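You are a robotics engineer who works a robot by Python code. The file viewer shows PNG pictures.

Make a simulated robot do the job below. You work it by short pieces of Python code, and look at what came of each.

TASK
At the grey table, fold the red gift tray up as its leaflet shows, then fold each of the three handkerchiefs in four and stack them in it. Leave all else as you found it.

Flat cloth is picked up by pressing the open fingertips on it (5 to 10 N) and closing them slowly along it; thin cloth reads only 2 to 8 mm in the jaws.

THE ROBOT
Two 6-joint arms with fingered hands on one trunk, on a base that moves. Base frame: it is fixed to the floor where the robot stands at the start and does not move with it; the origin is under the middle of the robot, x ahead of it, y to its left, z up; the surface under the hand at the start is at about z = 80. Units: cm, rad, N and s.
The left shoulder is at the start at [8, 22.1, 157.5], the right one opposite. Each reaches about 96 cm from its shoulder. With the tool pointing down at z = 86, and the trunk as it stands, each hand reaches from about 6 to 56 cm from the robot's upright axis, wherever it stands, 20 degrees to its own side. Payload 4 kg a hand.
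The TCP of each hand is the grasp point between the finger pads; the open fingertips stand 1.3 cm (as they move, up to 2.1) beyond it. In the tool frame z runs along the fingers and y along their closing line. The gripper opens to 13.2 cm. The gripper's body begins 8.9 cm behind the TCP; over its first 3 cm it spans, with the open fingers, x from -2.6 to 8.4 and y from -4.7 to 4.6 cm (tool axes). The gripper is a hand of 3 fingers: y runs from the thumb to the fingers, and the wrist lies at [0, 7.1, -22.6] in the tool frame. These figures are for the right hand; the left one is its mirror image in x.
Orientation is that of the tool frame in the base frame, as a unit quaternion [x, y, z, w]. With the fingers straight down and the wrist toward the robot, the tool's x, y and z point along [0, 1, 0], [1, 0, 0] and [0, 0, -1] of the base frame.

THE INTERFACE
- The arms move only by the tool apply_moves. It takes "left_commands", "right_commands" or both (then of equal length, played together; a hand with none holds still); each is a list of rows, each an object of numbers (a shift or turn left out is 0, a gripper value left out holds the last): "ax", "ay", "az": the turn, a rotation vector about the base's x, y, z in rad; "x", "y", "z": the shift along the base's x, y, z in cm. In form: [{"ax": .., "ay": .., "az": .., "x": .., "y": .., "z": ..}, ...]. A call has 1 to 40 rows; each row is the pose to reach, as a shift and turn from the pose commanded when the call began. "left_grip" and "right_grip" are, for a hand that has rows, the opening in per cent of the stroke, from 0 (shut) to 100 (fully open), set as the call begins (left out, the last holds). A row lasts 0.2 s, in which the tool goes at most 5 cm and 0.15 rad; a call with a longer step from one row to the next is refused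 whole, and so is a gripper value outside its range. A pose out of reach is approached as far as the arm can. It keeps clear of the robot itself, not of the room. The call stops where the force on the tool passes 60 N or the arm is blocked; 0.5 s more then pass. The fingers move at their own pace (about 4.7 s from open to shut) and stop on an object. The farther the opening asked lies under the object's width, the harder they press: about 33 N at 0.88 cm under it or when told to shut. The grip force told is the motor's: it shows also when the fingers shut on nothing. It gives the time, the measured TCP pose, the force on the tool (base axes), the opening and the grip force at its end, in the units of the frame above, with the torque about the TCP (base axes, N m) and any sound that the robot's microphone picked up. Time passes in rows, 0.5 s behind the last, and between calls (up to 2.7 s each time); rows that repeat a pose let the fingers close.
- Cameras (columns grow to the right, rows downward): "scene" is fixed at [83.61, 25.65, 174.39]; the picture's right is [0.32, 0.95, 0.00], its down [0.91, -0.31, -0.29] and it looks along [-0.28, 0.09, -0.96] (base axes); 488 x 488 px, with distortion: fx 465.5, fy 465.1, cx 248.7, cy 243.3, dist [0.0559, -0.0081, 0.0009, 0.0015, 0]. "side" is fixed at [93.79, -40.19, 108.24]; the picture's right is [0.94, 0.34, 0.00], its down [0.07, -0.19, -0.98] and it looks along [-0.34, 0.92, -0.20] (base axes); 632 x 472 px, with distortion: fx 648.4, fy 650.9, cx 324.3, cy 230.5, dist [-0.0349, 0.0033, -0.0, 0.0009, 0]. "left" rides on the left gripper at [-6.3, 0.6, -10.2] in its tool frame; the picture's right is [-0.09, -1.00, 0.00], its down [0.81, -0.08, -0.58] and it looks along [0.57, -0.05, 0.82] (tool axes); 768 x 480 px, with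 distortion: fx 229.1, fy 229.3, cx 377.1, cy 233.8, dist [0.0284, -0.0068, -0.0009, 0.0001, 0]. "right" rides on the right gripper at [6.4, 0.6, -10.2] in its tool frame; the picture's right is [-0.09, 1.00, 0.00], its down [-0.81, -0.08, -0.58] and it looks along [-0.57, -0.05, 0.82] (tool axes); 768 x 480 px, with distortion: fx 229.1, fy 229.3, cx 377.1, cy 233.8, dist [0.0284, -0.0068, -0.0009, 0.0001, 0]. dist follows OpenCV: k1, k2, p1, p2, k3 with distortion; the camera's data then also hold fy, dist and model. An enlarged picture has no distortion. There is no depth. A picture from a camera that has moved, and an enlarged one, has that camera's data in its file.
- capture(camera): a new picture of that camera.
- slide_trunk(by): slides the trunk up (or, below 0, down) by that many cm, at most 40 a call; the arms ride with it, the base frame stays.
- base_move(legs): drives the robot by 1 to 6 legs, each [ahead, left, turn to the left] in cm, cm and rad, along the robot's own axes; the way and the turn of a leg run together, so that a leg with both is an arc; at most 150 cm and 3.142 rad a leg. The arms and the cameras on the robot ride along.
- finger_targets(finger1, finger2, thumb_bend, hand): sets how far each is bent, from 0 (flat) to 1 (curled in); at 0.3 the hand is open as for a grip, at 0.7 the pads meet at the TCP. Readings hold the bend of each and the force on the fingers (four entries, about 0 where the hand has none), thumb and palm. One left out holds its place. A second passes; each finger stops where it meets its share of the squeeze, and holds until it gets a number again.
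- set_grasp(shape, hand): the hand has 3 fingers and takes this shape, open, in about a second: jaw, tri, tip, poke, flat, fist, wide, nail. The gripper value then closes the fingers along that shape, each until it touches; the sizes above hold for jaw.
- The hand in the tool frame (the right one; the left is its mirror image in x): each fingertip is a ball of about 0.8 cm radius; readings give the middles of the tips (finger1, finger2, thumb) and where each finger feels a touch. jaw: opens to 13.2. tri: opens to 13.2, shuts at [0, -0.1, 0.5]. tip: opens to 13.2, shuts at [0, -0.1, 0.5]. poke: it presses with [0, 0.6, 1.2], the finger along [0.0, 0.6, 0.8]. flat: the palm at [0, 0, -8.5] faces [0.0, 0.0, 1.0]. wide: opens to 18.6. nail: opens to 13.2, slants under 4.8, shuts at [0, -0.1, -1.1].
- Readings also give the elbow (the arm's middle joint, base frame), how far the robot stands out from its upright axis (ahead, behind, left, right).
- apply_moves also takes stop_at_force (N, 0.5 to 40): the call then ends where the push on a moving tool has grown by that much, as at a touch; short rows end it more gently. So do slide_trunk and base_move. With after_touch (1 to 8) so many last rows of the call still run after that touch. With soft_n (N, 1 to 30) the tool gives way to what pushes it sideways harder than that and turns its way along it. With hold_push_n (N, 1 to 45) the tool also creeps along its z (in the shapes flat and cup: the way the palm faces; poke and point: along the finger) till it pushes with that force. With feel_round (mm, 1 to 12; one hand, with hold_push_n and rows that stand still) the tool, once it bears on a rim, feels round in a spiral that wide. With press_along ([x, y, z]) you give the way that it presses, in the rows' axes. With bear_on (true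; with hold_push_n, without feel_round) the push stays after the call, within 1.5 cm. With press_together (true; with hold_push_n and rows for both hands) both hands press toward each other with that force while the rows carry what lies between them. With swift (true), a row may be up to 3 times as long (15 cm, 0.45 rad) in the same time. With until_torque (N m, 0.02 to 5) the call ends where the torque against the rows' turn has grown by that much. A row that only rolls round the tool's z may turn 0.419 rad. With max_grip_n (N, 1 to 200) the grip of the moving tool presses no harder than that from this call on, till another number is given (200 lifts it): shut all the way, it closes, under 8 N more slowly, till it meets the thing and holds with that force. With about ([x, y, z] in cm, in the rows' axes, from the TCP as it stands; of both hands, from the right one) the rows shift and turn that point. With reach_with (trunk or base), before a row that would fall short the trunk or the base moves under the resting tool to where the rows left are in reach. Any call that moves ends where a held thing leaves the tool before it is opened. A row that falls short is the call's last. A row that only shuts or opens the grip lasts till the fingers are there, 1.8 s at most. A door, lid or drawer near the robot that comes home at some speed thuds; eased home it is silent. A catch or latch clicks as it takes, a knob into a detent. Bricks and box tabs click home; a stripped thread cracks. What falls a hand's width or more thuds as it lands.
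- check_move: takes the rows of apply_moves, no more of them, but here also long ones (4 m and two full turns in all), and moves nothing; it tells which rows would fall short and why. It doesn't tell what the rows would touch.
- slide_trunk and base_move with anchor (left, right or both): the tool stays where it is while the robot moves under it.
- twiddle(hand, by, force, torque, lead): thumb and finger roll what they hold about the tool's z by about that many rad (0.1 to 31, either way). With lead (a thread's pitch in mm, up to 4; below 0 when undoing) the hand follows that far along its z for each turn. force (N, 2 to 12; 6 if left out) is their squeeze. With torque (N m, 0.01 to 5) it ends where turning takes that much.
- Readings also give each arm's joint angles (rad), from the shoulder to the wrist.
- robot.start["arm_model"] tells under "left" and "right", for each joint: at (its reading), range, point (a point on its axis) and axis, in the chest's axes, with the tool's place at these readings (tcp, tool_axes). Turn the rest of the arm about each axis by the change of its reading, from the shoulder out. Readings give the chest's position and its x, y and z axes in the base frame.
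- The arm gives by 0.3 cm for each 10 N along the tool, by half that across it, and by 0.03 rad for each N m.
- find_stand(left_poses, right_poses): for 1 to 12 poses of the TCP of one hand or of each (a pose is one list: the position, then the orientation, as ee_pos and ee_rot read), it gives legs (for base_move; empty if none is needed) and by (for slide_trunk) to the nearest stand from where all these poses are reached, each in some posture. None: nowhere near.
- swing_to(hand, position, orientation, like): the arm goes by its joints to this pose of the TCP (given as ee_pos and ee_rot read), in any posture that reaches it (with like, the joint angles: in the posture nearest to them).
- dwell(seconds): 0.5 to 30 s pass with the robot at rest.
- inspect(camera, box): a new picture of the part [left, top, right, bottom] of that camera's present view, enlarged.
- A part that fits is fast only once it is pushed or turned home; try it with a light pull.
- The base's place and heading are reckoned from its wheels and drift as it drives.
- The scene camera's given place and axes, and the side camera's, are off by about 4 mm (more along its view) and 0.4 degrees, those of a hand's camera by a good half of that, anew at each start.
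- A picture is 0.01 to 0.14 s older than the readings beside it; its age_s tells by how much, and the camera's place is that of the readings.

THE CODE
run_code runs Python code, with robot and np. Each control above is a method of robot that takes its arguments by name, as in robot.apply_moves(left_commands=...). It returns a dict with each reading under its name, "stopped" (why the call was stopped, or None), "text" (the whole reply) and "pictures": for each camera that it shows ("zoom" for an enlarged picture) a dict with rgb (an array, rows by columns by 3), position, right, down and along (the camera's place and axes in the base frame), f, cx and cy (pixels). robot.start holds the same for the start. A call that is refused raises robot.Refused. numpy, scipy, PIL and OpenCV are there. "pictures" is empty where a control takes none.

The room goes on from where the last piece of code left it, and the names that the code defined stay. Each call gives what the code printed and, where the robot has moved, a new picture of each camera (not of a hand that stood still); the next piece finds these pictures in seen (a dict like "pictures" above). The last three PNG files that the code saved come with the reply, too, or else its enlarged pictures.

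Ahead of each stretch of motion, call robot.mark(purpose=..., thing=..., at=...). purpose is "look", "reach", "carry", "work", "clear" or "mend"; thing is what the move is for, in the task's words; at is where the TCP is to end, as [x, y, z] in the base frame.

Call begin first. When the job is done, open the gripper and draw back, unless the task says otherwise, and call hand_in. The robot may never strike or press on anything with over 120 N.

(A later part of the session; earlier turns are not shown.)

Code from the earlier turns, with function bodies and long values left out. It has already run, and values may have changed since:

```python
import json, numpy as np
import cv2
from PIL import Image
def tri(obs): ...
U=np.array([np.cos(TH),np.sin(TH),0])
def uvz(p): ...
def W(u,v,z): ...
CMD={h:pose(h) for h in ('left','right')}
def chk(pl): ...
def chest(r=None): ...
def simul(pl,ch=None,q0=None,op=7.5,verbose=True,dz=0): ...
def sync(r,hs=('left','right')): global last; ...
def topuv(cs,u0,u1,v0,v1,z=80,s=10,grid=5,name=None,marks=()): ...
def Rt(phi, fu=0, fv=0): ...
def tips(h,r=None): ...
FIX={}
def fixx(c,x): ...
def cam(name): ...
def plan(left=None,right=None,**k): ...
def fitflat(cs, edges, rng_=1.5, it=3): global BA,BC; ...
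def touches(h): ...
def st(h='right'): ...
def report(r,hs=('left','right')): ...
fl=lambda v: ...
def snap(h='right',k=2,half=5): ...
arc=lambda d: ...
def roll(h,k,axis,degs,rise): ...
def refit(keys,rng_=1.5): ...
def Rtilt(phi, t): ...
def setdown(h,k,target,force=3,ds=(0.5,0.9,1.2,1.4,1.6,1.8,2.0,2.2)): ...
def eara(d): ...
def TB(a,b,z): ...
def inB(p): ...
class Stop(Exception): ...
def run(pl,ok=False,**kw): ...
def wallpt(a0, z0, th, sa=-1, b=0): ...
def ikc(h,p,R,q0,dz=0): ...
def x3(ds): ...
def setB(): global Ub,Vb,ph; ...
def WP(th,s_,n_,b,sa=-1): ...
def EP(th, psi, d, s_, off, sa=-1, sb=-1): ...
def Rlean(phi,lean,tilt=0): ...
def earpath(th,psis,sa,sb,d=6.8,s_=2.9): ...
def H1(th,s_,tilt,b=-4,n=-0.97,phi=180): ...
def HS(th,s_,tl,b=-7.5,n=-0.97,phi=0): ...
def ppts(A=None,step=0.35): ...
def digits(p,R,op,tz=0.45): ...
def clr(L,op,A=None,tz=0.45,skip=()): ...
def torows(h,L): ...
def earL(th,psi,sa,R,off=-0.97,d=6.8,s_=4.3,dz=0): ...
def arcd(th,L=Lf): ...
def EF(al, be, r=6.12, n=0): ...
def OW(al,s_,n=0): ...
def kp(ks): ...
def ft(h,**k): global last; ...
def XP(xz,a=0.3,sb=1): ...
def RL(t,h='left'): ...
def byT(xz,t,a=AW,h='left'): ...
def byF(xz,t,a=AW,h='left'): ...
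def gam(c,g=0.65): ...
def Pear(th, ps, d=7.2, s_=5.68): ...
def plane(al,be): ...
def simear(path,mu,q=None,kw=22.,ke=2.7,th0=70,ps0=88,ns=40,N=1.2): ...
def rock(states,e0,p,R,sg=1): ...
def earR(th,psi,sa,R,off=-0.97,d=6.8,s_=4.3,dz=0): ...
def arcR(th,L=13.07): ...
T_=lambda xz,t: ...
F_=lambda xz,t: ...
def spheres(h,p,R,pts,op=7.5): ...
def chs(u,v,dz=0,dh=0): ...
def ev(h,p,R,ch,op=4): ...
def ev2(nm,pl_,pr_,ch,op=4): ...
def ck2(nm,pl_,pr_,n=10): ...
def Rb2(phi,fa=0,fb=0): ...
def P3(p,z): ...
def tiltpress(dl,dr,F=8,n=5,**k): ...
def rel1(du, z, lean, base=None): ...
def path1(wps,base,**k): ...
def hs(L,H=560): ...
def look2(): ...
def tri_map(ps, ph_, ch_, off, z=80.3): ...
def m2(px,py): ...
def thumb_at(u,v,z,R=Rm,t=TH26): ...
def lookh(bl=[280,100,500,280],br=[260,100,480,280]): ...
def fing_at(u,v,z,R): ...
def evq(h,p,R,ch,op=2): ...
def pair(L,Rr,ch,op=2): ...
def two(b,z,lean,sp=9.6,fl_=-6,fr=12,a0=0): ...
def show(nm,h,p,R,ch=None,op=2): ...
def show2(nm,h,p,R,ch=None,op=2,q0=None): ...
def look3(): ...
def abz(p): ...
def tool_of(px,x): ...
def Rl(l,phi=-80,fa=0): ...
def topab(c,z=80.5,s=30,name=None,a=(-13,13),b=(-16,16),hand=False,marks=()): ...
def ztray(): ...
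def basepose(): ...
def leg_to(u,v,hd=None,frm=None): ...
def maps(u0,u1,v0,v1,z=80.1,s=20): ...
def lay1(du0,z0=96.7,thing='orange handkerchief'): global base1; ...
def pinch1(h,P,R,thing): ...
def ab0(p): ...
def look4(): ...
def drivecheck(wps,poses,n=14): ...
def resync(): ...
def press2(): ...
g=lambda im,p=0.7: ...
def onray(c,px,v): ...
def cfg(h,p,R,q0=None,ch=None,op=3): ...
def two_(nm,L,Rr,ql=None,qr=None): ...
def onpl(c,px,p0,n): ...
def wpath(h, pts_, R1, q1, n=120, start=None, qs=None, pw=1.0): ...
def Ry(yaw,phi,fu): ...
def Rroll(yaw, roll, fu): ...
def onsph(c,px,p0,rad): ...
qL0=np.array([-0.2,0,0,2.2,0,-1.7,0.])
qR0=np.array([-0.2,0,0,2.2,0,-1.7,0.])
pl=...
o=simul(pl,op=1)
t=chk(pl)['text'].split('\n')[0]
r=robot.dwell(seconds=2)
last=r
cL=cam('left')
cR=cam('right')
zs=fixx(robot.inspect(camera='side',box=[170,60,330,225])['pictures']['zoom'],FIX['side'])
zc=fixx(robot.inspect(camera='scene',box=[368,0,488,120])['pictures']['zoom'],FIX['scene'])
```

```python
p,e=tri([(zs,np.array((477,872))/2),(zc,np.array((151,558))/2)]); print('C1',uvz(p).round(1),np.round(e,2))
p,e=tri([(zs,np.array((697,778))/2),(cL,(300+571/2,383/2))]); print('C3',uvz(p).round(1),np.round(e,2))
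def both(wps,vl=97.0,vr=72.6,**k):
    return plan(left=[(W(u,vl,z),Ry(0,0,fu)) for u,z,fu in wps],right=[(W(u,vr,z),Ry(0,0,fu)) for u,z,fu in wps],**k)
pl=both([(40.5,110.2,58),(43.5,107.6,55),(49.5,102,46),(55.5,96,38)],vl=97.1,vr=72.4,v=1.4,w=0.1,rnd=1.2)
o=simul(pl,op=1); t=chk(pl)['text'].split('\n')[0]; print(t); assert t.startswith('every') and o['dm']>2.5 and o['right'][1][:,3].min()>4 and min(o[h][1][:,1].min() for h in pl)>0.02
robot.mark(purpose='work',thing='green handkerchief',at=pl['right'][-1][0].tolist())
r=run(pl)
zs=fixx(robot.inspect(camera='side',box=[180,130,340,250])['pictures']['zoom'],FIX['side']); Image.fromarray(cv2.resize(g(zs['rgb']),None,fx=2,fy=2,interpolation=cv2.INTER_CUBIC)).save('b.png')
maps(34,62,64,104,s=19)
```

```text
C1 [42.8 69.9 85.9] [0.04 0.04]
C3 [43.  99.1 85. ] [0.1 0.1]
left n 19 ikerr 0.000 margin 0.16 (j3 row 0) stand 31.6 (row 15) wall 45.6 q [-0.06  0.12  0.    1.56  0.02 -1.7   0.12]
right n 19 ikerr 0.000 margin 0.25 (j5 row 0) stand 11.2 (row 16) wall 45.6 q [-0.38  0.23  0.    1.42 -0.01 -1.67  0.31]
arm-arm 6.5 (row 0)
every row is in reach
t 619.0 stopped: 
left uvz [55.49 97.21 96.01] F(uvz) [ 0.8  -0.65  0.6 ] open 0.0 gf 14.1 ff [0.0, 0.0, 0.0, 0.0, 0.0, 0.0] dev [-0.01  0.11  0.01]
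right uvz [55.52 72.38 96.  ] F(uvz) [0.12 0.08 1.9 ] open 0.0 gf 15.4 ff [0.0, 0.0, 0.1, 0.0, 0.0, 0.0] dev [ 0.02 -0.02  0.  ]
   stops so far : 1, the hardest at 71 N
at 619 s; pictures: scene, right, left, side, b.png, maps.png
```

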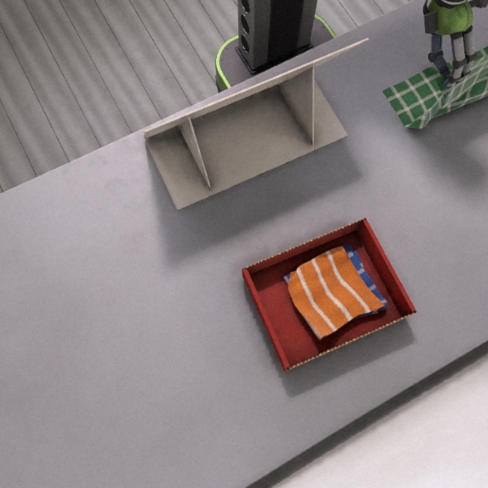

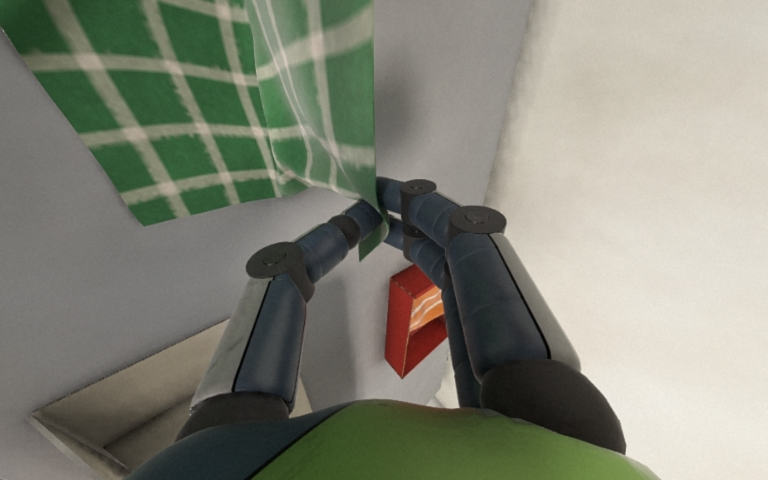

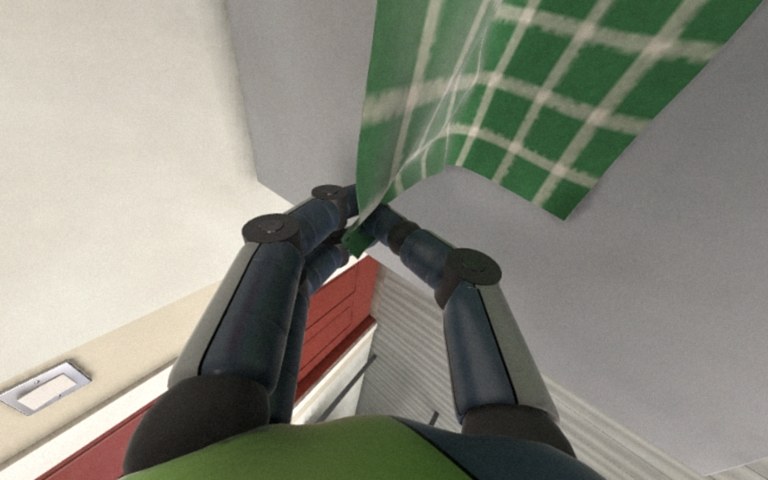

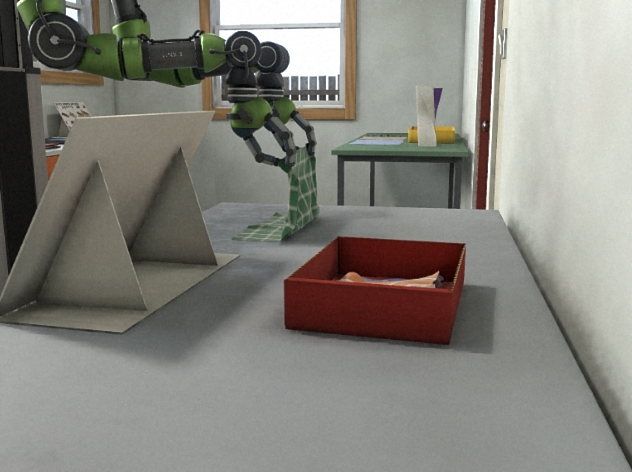

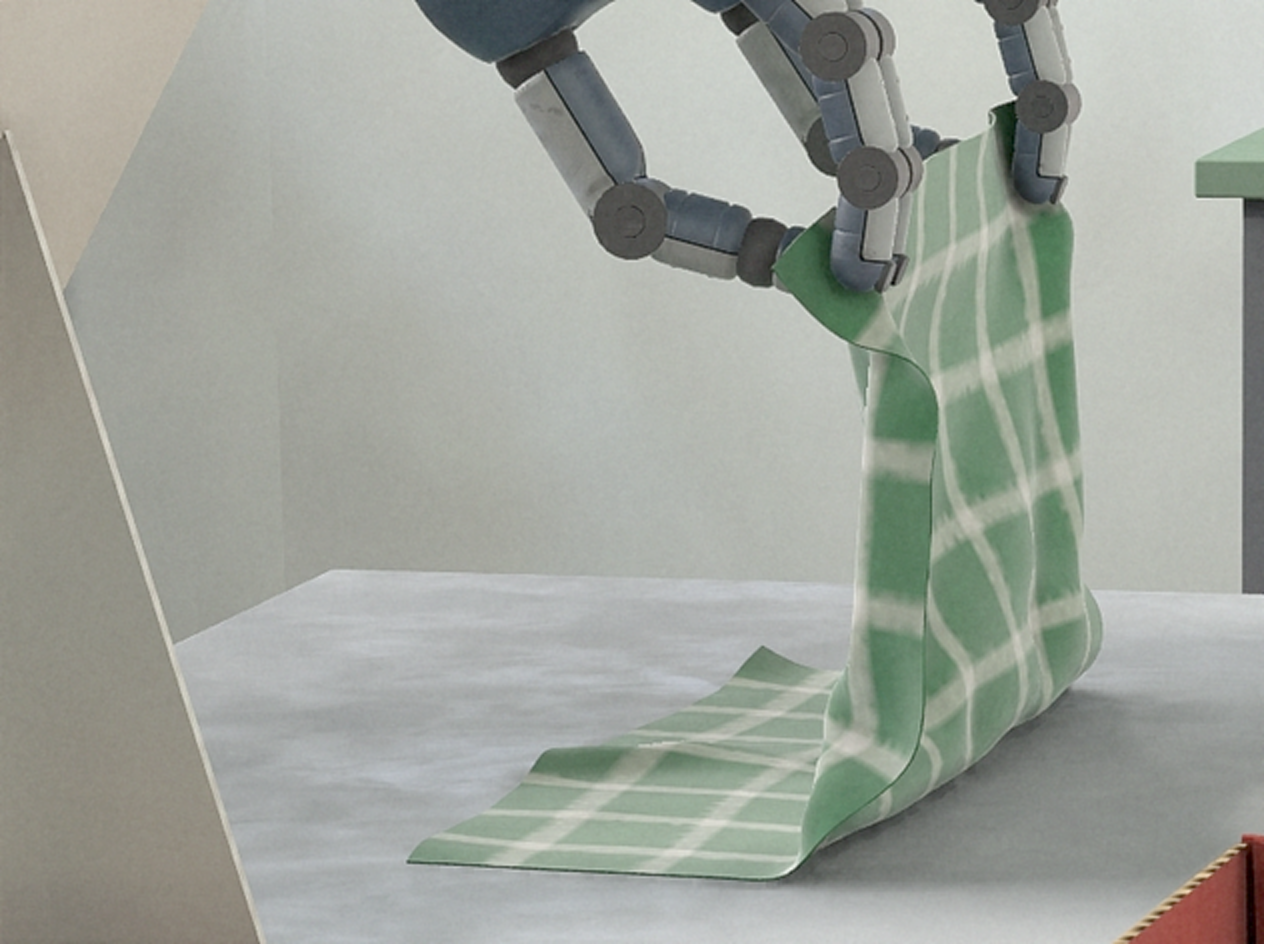

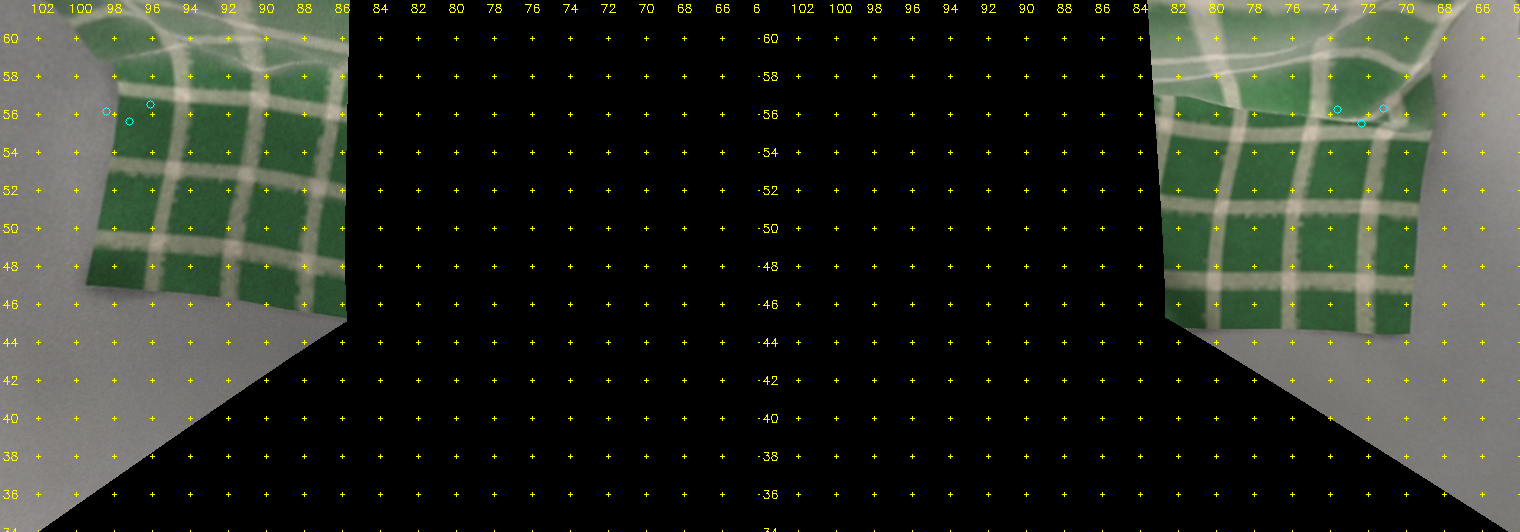

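```python
wR=[(57.0,72.0,93.8,35),(54.3,71.8,92.2,32),(50.5,71.8,88.8,29),(47.9,71.9,85.2,26),(47.0,71.9,83.0,24)]
wL=[(58.8,96.7,93.8,35),(56.7,96.5,92.2,32),(53.0,96.5,88.8,29),(50.4,96.6,85.2,26),(49.5,96.7,83.0,24)]
pl=plan(left=[(W(*w[:3]),Ry(-5*min(1,(i+1)/2),0,w[3])) for i,w in enumerate(wL)],right=[(W(*w[:3]),Ry(-5*min(1,(i+1)/2),0,w[3])) for i,w in enumerate(wR)],v=1.3,w=0.1,rnd=1.0)
print([round(float(np.linalg.norm(a[0]-b[0])),1) for a,b in zip(pl['left'],pl['right'])])
o=simul(pl,op=1); t=chk(pl)['text'].split('\n')[0]; print(t); assert t.startswith('every') and o['dm']>2.5 and o['right'][1][:,3].min()>4 and min(o[h][1][:,1].min() for h in pl)>0.02
robot.mark(purpose='work',thing='green handkerchief',at=pl['right'][-1][0].tolist())
r=run(pl)
zs=fixx(robot.inspect(camera='side',box=[210,160,340,257])['pictures']['zoom'],FIX['side']); Image.fromarray(cv2.resize(g(zs['rgb']),None,fx=2,fy=2,interpolation=cv2.INTER_CUBIC)).save('b.png')
zc=fixx(robot.inspect(camera='scene',box=[368,35,488,155])['pictures']['zoom'],FIX['scene']); Image.fromarray(cv2.resize(g(zc['rgb']),None,fx=2,fy=2,interpolation=cv2.INTER_CUBIC)).save('c.png')
```

```text
[24.7, 24.7, 24.7, 24.8, 24.8, 24.8, 24.8, 24.8, 24.8, 24.8, 24.8, 24.8, 24.8, 24.8, 24.9, 24.9, 24.9]
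left n 17 ikerr 0.000 margin 0.31 (j5 row 0) stand 31.6 (row 12) wall 42.7 q [-0.06  0.16  0.    1.16  0.02 -1.59  0.03]
right n 17 ikerr 0.000 margin 0.33 (j5 row 0) stand 11.0 (row 16) wall 44.4 q [-0.39  0.21  0.    1.1   0.1  -1.56  0.41]
arm-arm 6.7 (row 0)
every row is in reach
t 622.9 stopped: 
left uvz [49.54 96.75 83.02] F(uvz) [ 0.8  -2.38  0.5 ] open 0.0 gf 14.8 ff [0.1, 0.1, 0.0, 0.1, 0.0, 0.0] dev [0.04 0.05 0.02]
right uvz [46.96 71.89 83.05] F(uvz) [0.37 0.34 1.3 ] open 0.0 gf 15.1 ff [0.0, 0.0, 0.0, 0.0, 0.0, 0.0] dev [-0.04 -0.01  0.05]
   stops so far : 1, the hardest at 71 N
at 623 s; pictures: scene, right, left, side, b.png, c.png
```

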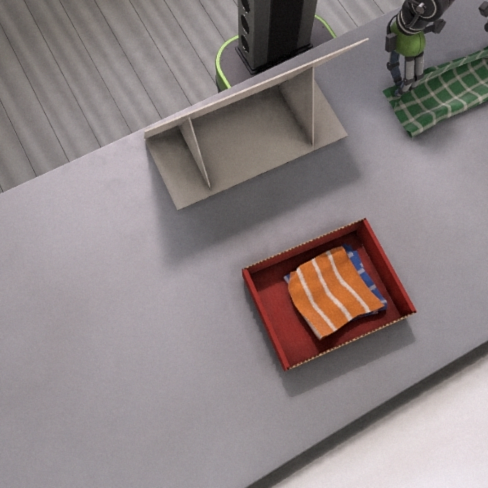

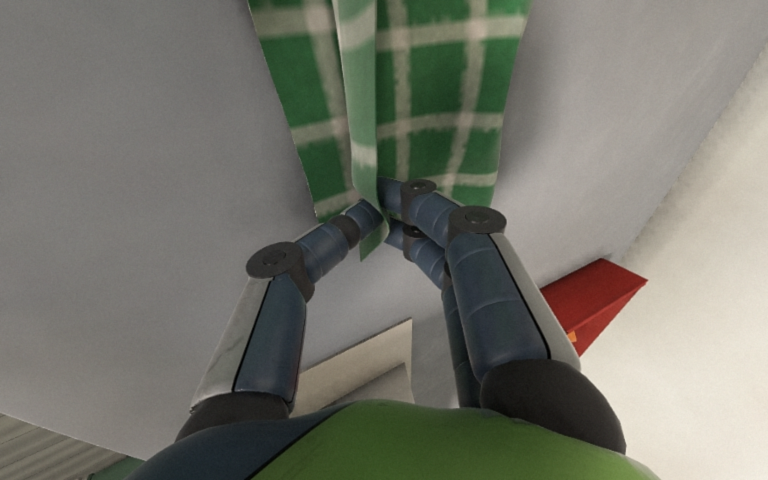

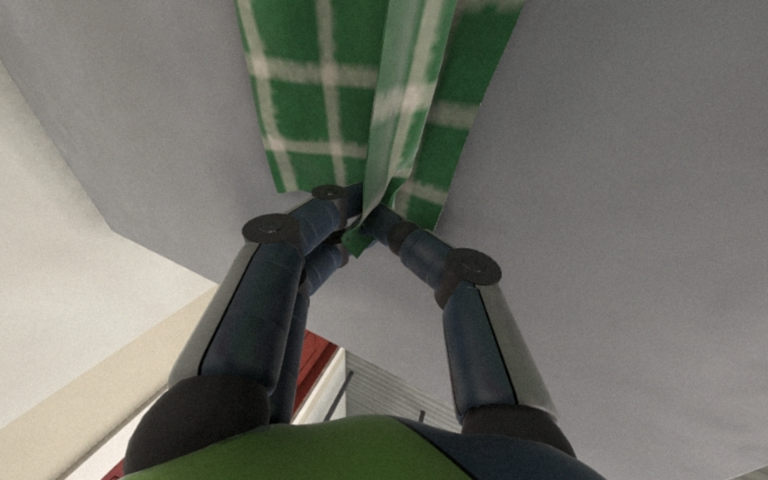

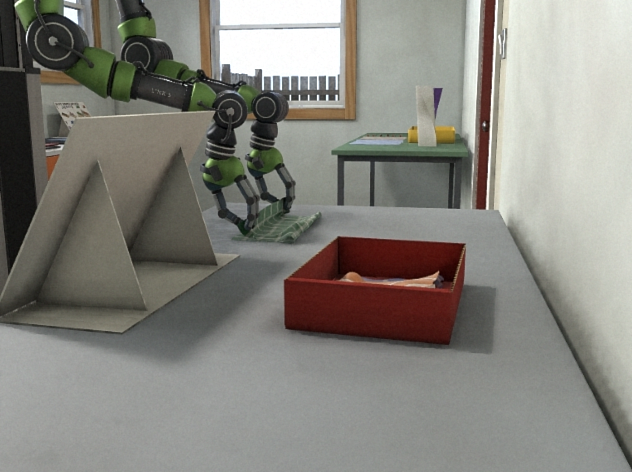

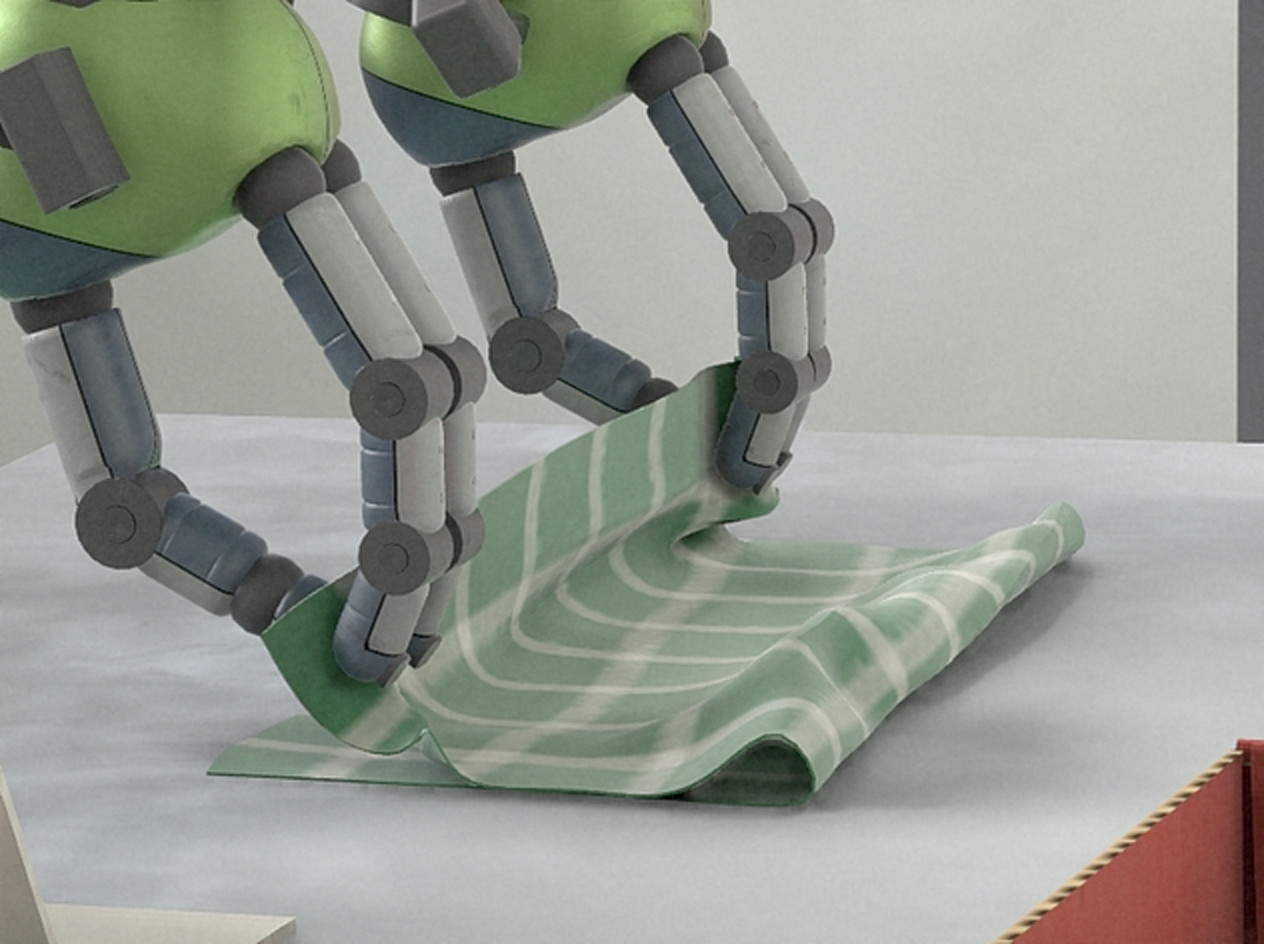

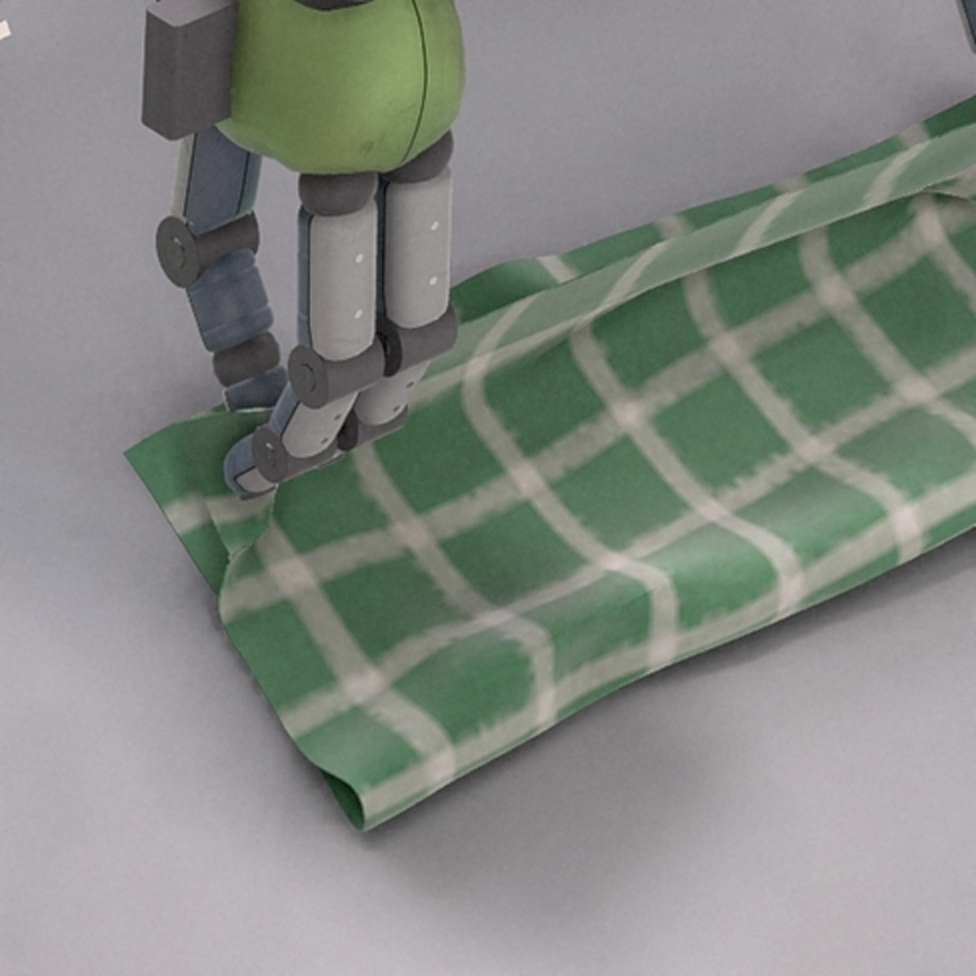

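```python
def two(wl,wr,**k): return plan(left=[(W(*w[:3]),Ry(-5,0,w[3])) for w in wl],right=[(W(*w[:3]),Ry(-5,0,w[3])) for w in wr],**k)
pl=two([(48.3,96.8,83.1,36)],[(46.2,72.0,83.1,34)],v=0.8,w=0.07)
o=simul(pl,op=1); t=chk(pl)['text'].split('\n')[0]; print(t); assert t.startswith('every')
robot.mark(purpose='work',thing='green handkerchief',at=pl['right'][-1][0].tolist())
r=run(pl)
zs=fixx(robot.inspect(camera='side',box=[210,160,340,257])['pictures']['zoom'],FIX['side']); Image.fromarray(g(zs['rgb'])).save('a.png')
pl=two([(46.6,97.3,83.4,34),(44.2,97.9,83.9,30),(43,98.5,87,28),(44,99,94,26)],[(44.4,71.8,83.4,32),(42,71.6,83.9,29),(41,71.6,87,28),(43,72,94,26)],v=1.2,w=0.1,rnd=1.0)
pl={h:[CMD[h]]*3+pl[h] for h in pl}
o=simul(pl,op=3); t=chk(pl)['text'].split('\n')[0]; print(t); assert t.startswith('every') and o['right'][1][:,3].min()>4
robot.mark(purpose='clear',thing='green handkerchief',at=pl['right'][-1][0].tolist())
r=run(pl,left_grip=22,right_grip=22)
zs=fixx(robot.inspect(camera='side',box=[210,160,340,257])['pictures']['zoom'],FIX['side']); Image.fromarray(cv2.resize(g(zs['rgb']),None,fx=2,fy=2,interpolation=cv2.INTER_CUBIC)).save('b.png')
maps(38,66,64,104,s=19)
```

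```text
left n 5 ikerr 0.000 margin 0.44 (j5 row 0) stand 31.7 (row 2) wall 50.8 q [-0.06 -0.    0.    1.33  0.02 -1.38  0.03]
right n 5 ikerr 0.000 margin 0.46 (j5 row 0) stand 11.0 (row 0) wall 53.2 q [-0.45  0.09  0.    1.23  0.03 -1.41  0.47]
arm-arm 6.9 (row 4)
every row is in reach
t 624.3 stopped: 
left uvz [48.29 96.87 83.1 ] F(uvz) [ 1.22 -1.13  0.3 ] open 0.0 gf 15.0 ff [0.0, 0.1, 0.0, 0.0, 0.0, 0.0] dev [-0.01  0.07 -0.  ]
right uvz [46.2  72.01 83.11] F(uvz) [ 0.39 -0.07  1.7 ] open 0.0 gf 15.4 ff [0.1, 0.0, 0.0, 0.0, 0.0, 0.0] dev [0.   0.01 0.01]
   stops so far : 1, the hardest at 71 N
left n 18 ikerr 0.000 margin 0.09 (j5 row 17) stand 31.7 (row 0) wall 51.1 q [-0.01 -0.07  0.    1.75  0.01 -1.92 -0.01]
right n 18 ikerr 0.000 margin 0.12 (j5 row 17) stand 11.0 (row 5) wall 53.2 q [-0.44  0.03  0.    1.65  0.1  -1.89  0.49]
arm-arm 6.9 (row 0)
every row is in reach
t 629.0 stopped: 
left uvz [44.02 99.08 93.96] F(uvz) [ 0.53 -1.01 -0.4 ] open 3.08 gf 0.1 ff [0.1, 0.0, 0.1, 0.0, 0.0, 0.0] dev [ 0.02  0.08 -0.04]
right uvz [42.97 71.94 94.01] F(uvz) [ 0.11 -0.53  1.5 ] open 2.93 gf 0.1 ff [0.1, 0.0, 0.0, 0.0, 0.0, 0.0] dev [-0.03 -0.06  0.01]
   stops so far : 1, the hardest at 71 N
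at 629 s; pictures: scene, right, left, side, a.png, b.png, maps.png
```

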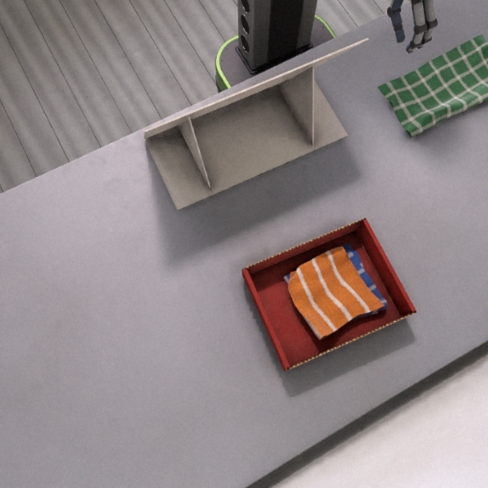

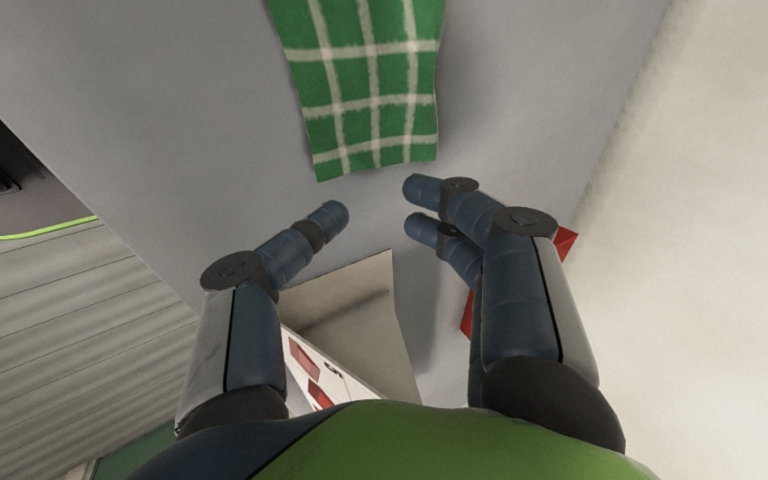

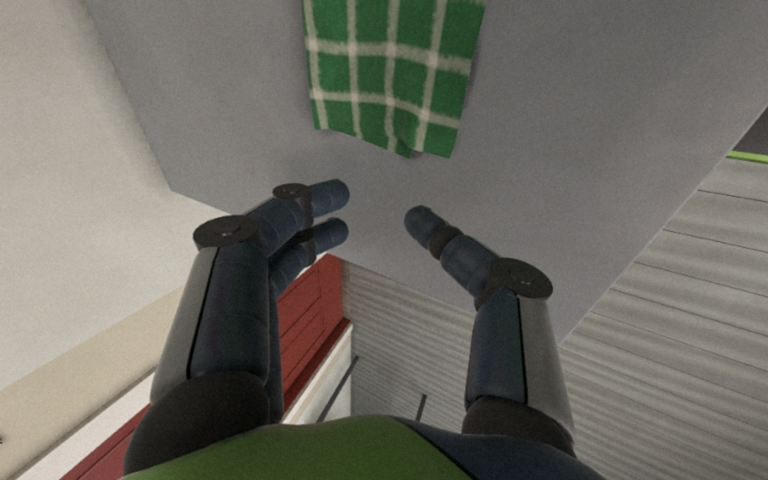

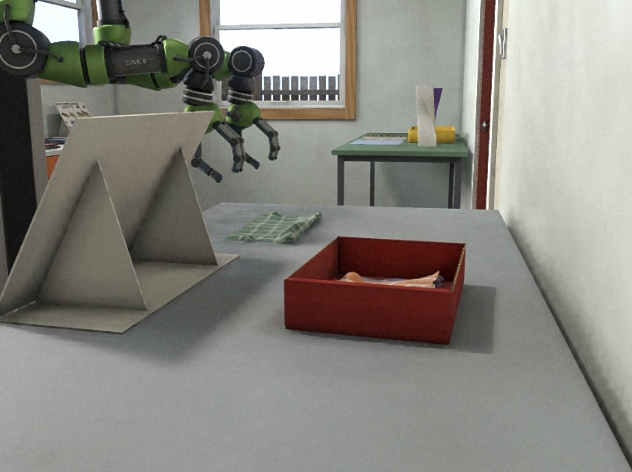

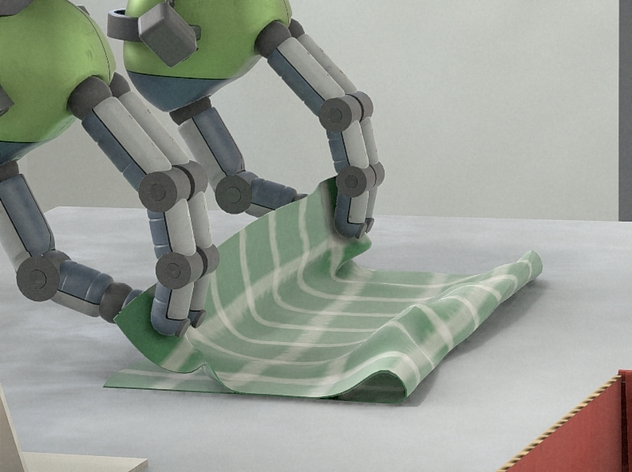

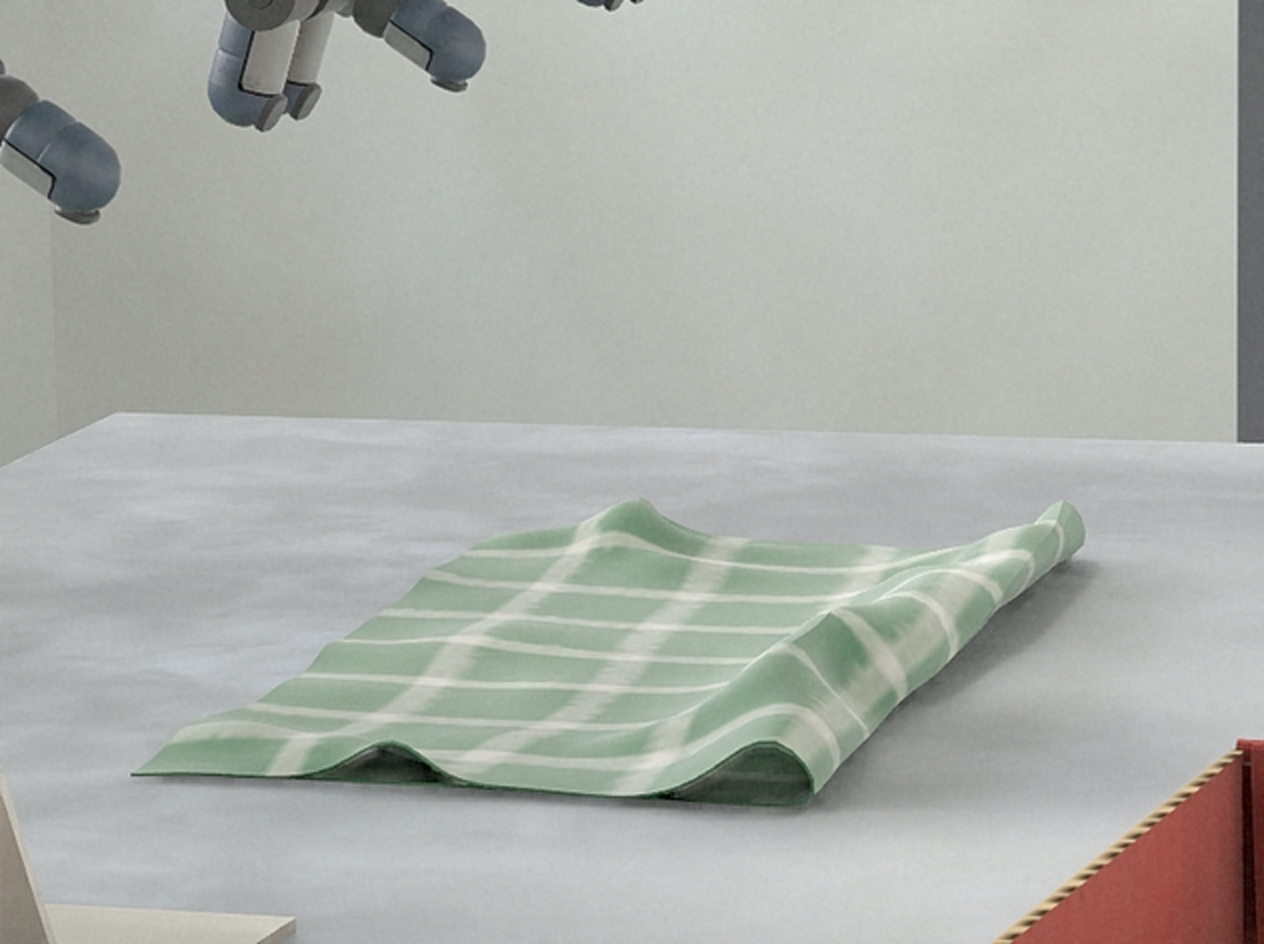

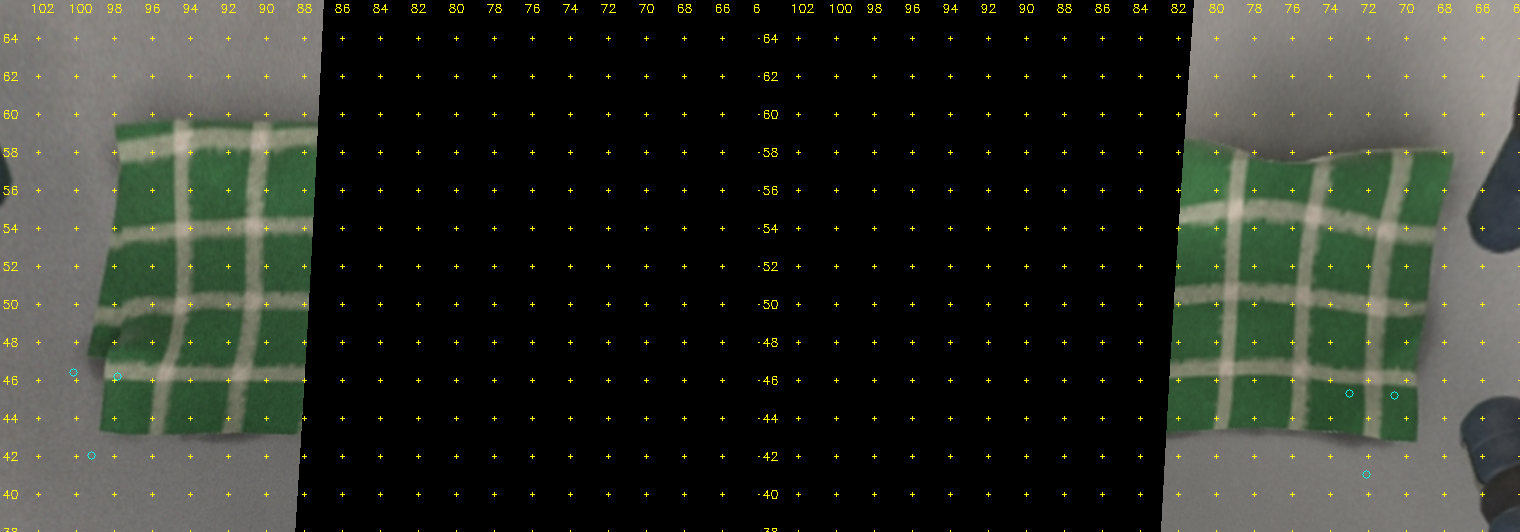

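```python
zl=robot.inspect(camera='left',box=[330,85,470,173])['pictures']['zoom']; Image.fromarray(cv2.resize(g(zl['rgb']),None,fx=2,fy=2,interpolation=cv2.INTER_CUBIC)).save('a.png')
topuv(zl,41,58,90,102,z=80.1,s=60,grid=1,name='b.png')
zs=fixx(robot.inspect(camera='side',box=[250,195,330,235])['pictures']['zoom'],FIX['side']); Image.fromarray(cv2.resize(g(zs['rgb']),None,fx=2,fy=2,interpolation=cv2.INTER_CUBIC)).save('c.png')
```

```text
at 629 s; pictures: a.png, b.png, c.png
```

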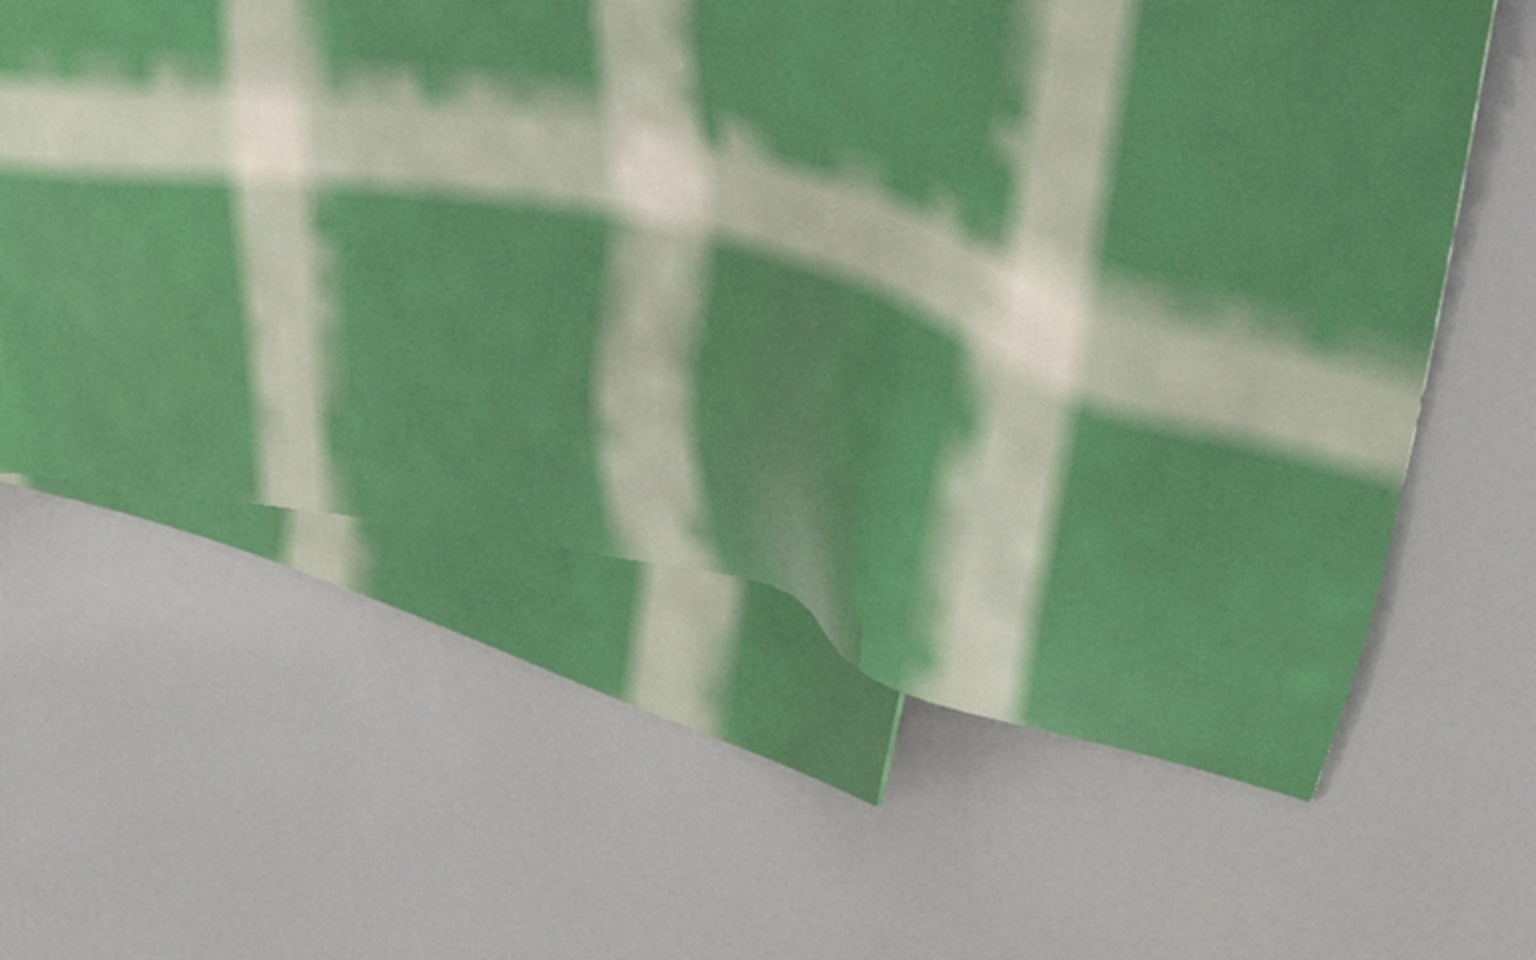

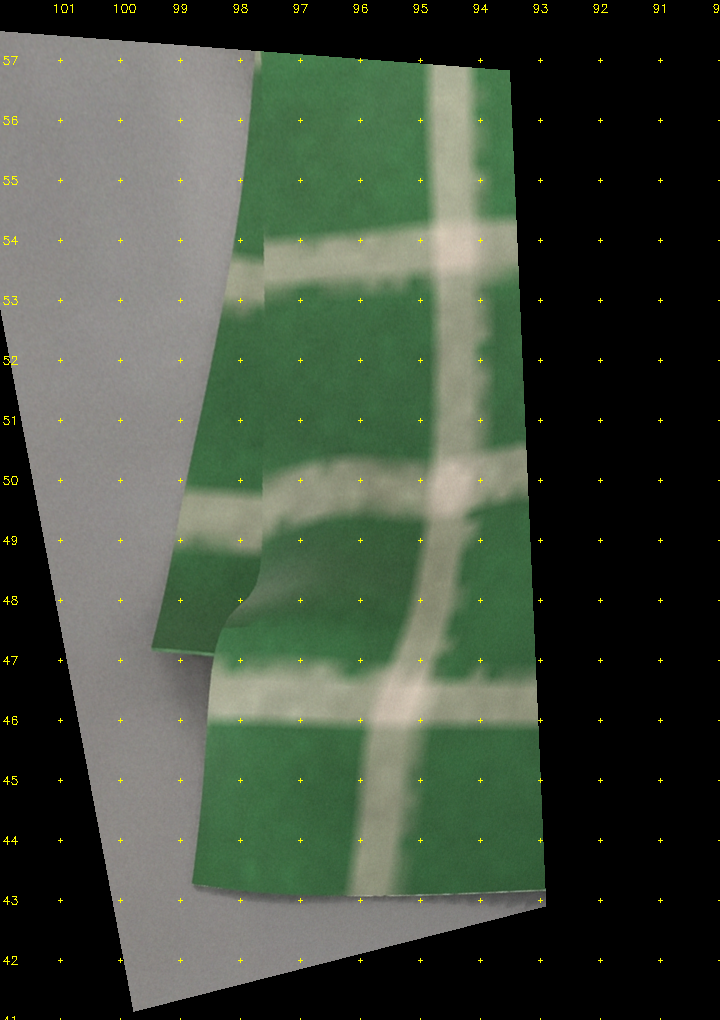

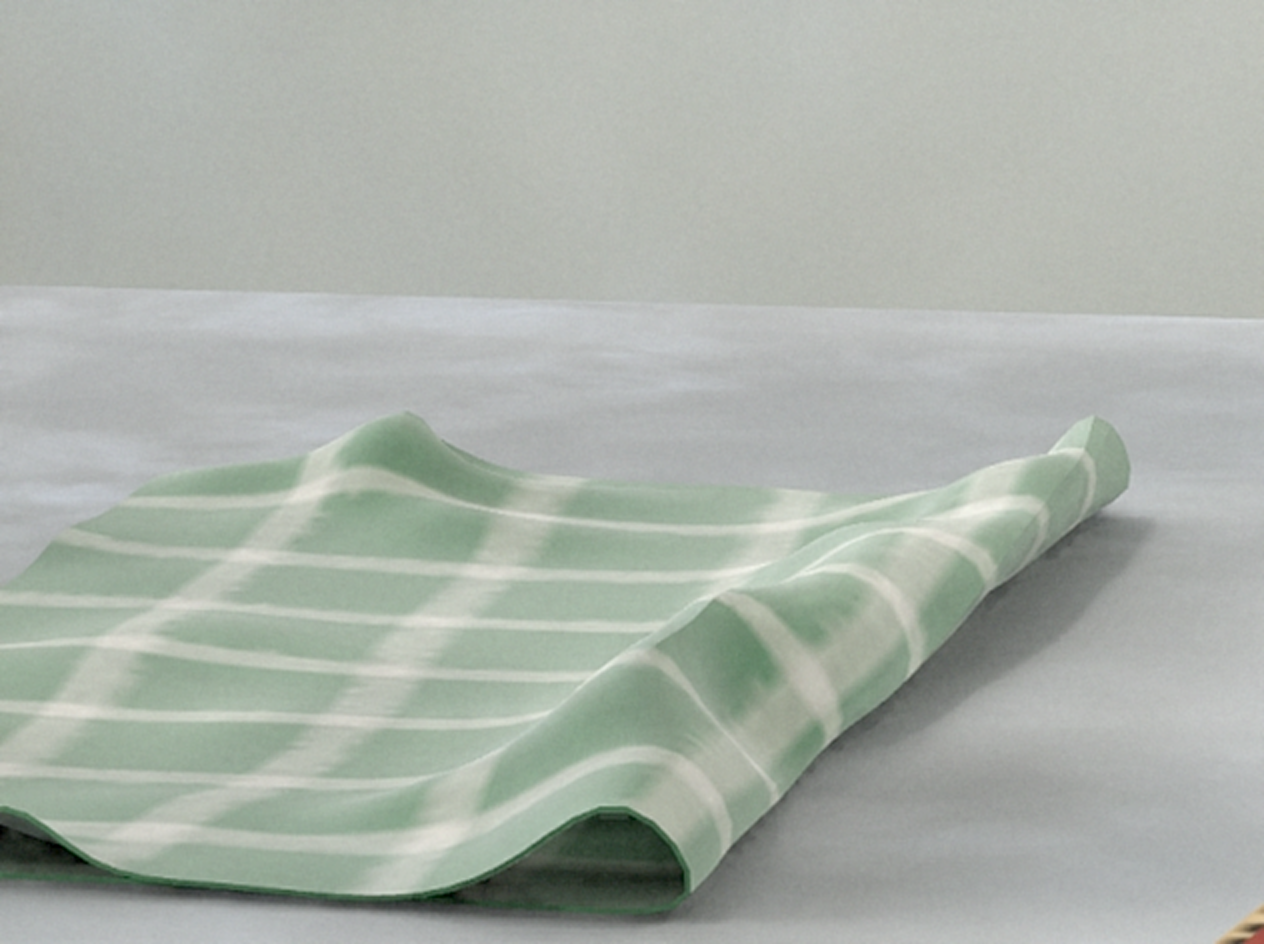

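```python
print(basepose(),uvz(np.r_[basepose()[:2],0]))
for du in (0,5,8,11,14):
    ch=chest(); ch=(ch[0]+du*U,ch[1])
    s='du %d '%du
    for nm,h,p,R in (('Lfix','left',W(51.6,98.1,81.3),Rt(-8,0)),('Lup','left',W(50,98.1,88),Rt(-8,8)),('R2','right',W(52,84,81.3),Rt(88,0)),('R2up','right',W(52,84,88),Rt(88,4)),('R2hi','right',W(54,84,99),Rt(88,16))):
        a=evq(h,p,R,ch); s+=' | %s e%.2f mg%.2f(j%d) cl%.0f'%(nm,a['e'],a['mg'],a['j'],a['cl'])
    print(s)
print(last['left_fingertips'],last['right_fingertips'],last['stands out'])
```

```text
[-18.25  77.18   0.14] [-4.43 79.18  0.  ]
du 0  | Lfix e0.08 mg0.27(j3) cl34 | Lup e0.00 mg0.06(j5) cl33 | R2 e0.19 mg-0.16(j3) cl23 | R2up e0.05 mg0.09(j3) cl23 | R2hi e0.00 mg0.21(j5) cl23
du 5  | Lfix e0.00 mg0.23(j5) cl34 | Lup e0.00 mg-0.01(j5) cl33 | R2 e0.11 mg0.01(j3) cl23 | R2up e0.00 mg0.34(j5) cl23 | R2hi e0.00 mg0.12(j5) cl23
du 8  | Lfix e0.00 mg0.15(j5) cl34 | Lup e0.00 mg-0.03(j5) cl33 | R2 e0.07 mg0.14(j3) cl21 | R2up e0.00 mg0.26(j5) cl22 | R2hi e0.00 mg0.07(j5) cl23
du 11  | Lfix e0.00 mg0.10(j5) cl34 | Lup e0.00 mg-0.05(j5) cl33 | R2 e0.00 mg0.33(j3) cl22 | R2up e0.00 mg0.20(j5) cl20 | R2hi e0.00 mg0.02(j5) cl22
du 14  | Lfix e0.00 mg0.06(j5) cl34 | Lup e0.00 mg-0.05(j5) cl33 | R2 e0.00 mg0.39(j5) cl19 | R2up e0.00 mg0.15(j5) cl19 | R2hi e0.00 mg-0.02(j5) cl20
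[[-1.15, 2.29, 0.48], [1.19, 2.32, 0.58], [0.03, -2.4, 0.31]] [[1.15, 2.31, 0.49], [-1.22, 2.27, 0.63], [0.05, -2.37, 0.37]] [52.0, 29.0, 29.0, 32.0]
at 629 s; pictures: none, as the robot has not moved
```

```python
for f in (0.3,0.6,1.0):
    ch=chest(); dd=11.5*f*U; ch=(ch[0]+dd,ch[1]); print([round(float(cfg(h,CMD[h][0]+dd,CMD[h][1],None,ch)['cl']),1) for h in ('left','right')])
robot.mark(purpose='mend',thing='green handkerchief',at=W(51.6,98.1,81.5).tolist())
r=robot.base_move(legs=[leg_to(7.1,79.2)]); last=r; print(r['stopped'],basepose(),uvz(np.r_[basepose()[:2],0])); sync(r); resync()
pl=plan(left=[(W(52.2,98.2,88),Rt(-8,15,2)),(W(51.6,98.1,84.5),Rt(-8,5,3))],v=2.2,w=0.1)
o=simul(pl,op=3); t=chk(pl)['text'].split('\n')[0]; print(t); assert t.startswith('every') and o['dm']>2.5
r=run(pl,left_grip=24)
zl=robot.inspect(camera='left',box=[280,110,500,260])['pictures']['zoom']; Image.fromarray(cv2.resize(g(zl['rgb']),None,fx=1.5,fy=1.5,interpolation=cv2.INTER_CUBIC)).save('a.png')
topuv(zl,41,60,90,102,z=80.1,s=50,grid=1,name='b.png',marks=[uvz(t)[:2] for t in tips('left')])
```

```text
[33.9, 11.9]
[33.8, 11.3]
[34.1, 11.5]
None [-6.86 79.13  0.15] [ 7.12 79.11  0.  ]
left settle [-0.03  0.04 -0.01]
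right settle [ 0.05  0.03 -0.04]
left n 7 ikerr 0.000 margin 0.03 (j5 row 6) stand 32.8 (row 4) wall 42.0 q [-0.09  0.11  0.    1.27 -0.05 -1.98  0.03]
arm-arm 8.6 (row 2)
every row is in reach
t 633.2 stopped: 
left uvz [51.72 98.01 84.46] F(uvz) [-0.06 -2.02  0.  ] open 3.23 gf 0.1 ff [0.1, 0.1, 0.0, 0.0, 0.0, 0.0] dev [ 0.12 -0.09 -0.04]
   stops so far : 1, the hardest at 71 N
at 633 s; pictures: scene, right, left, side, a.png, b.png
```

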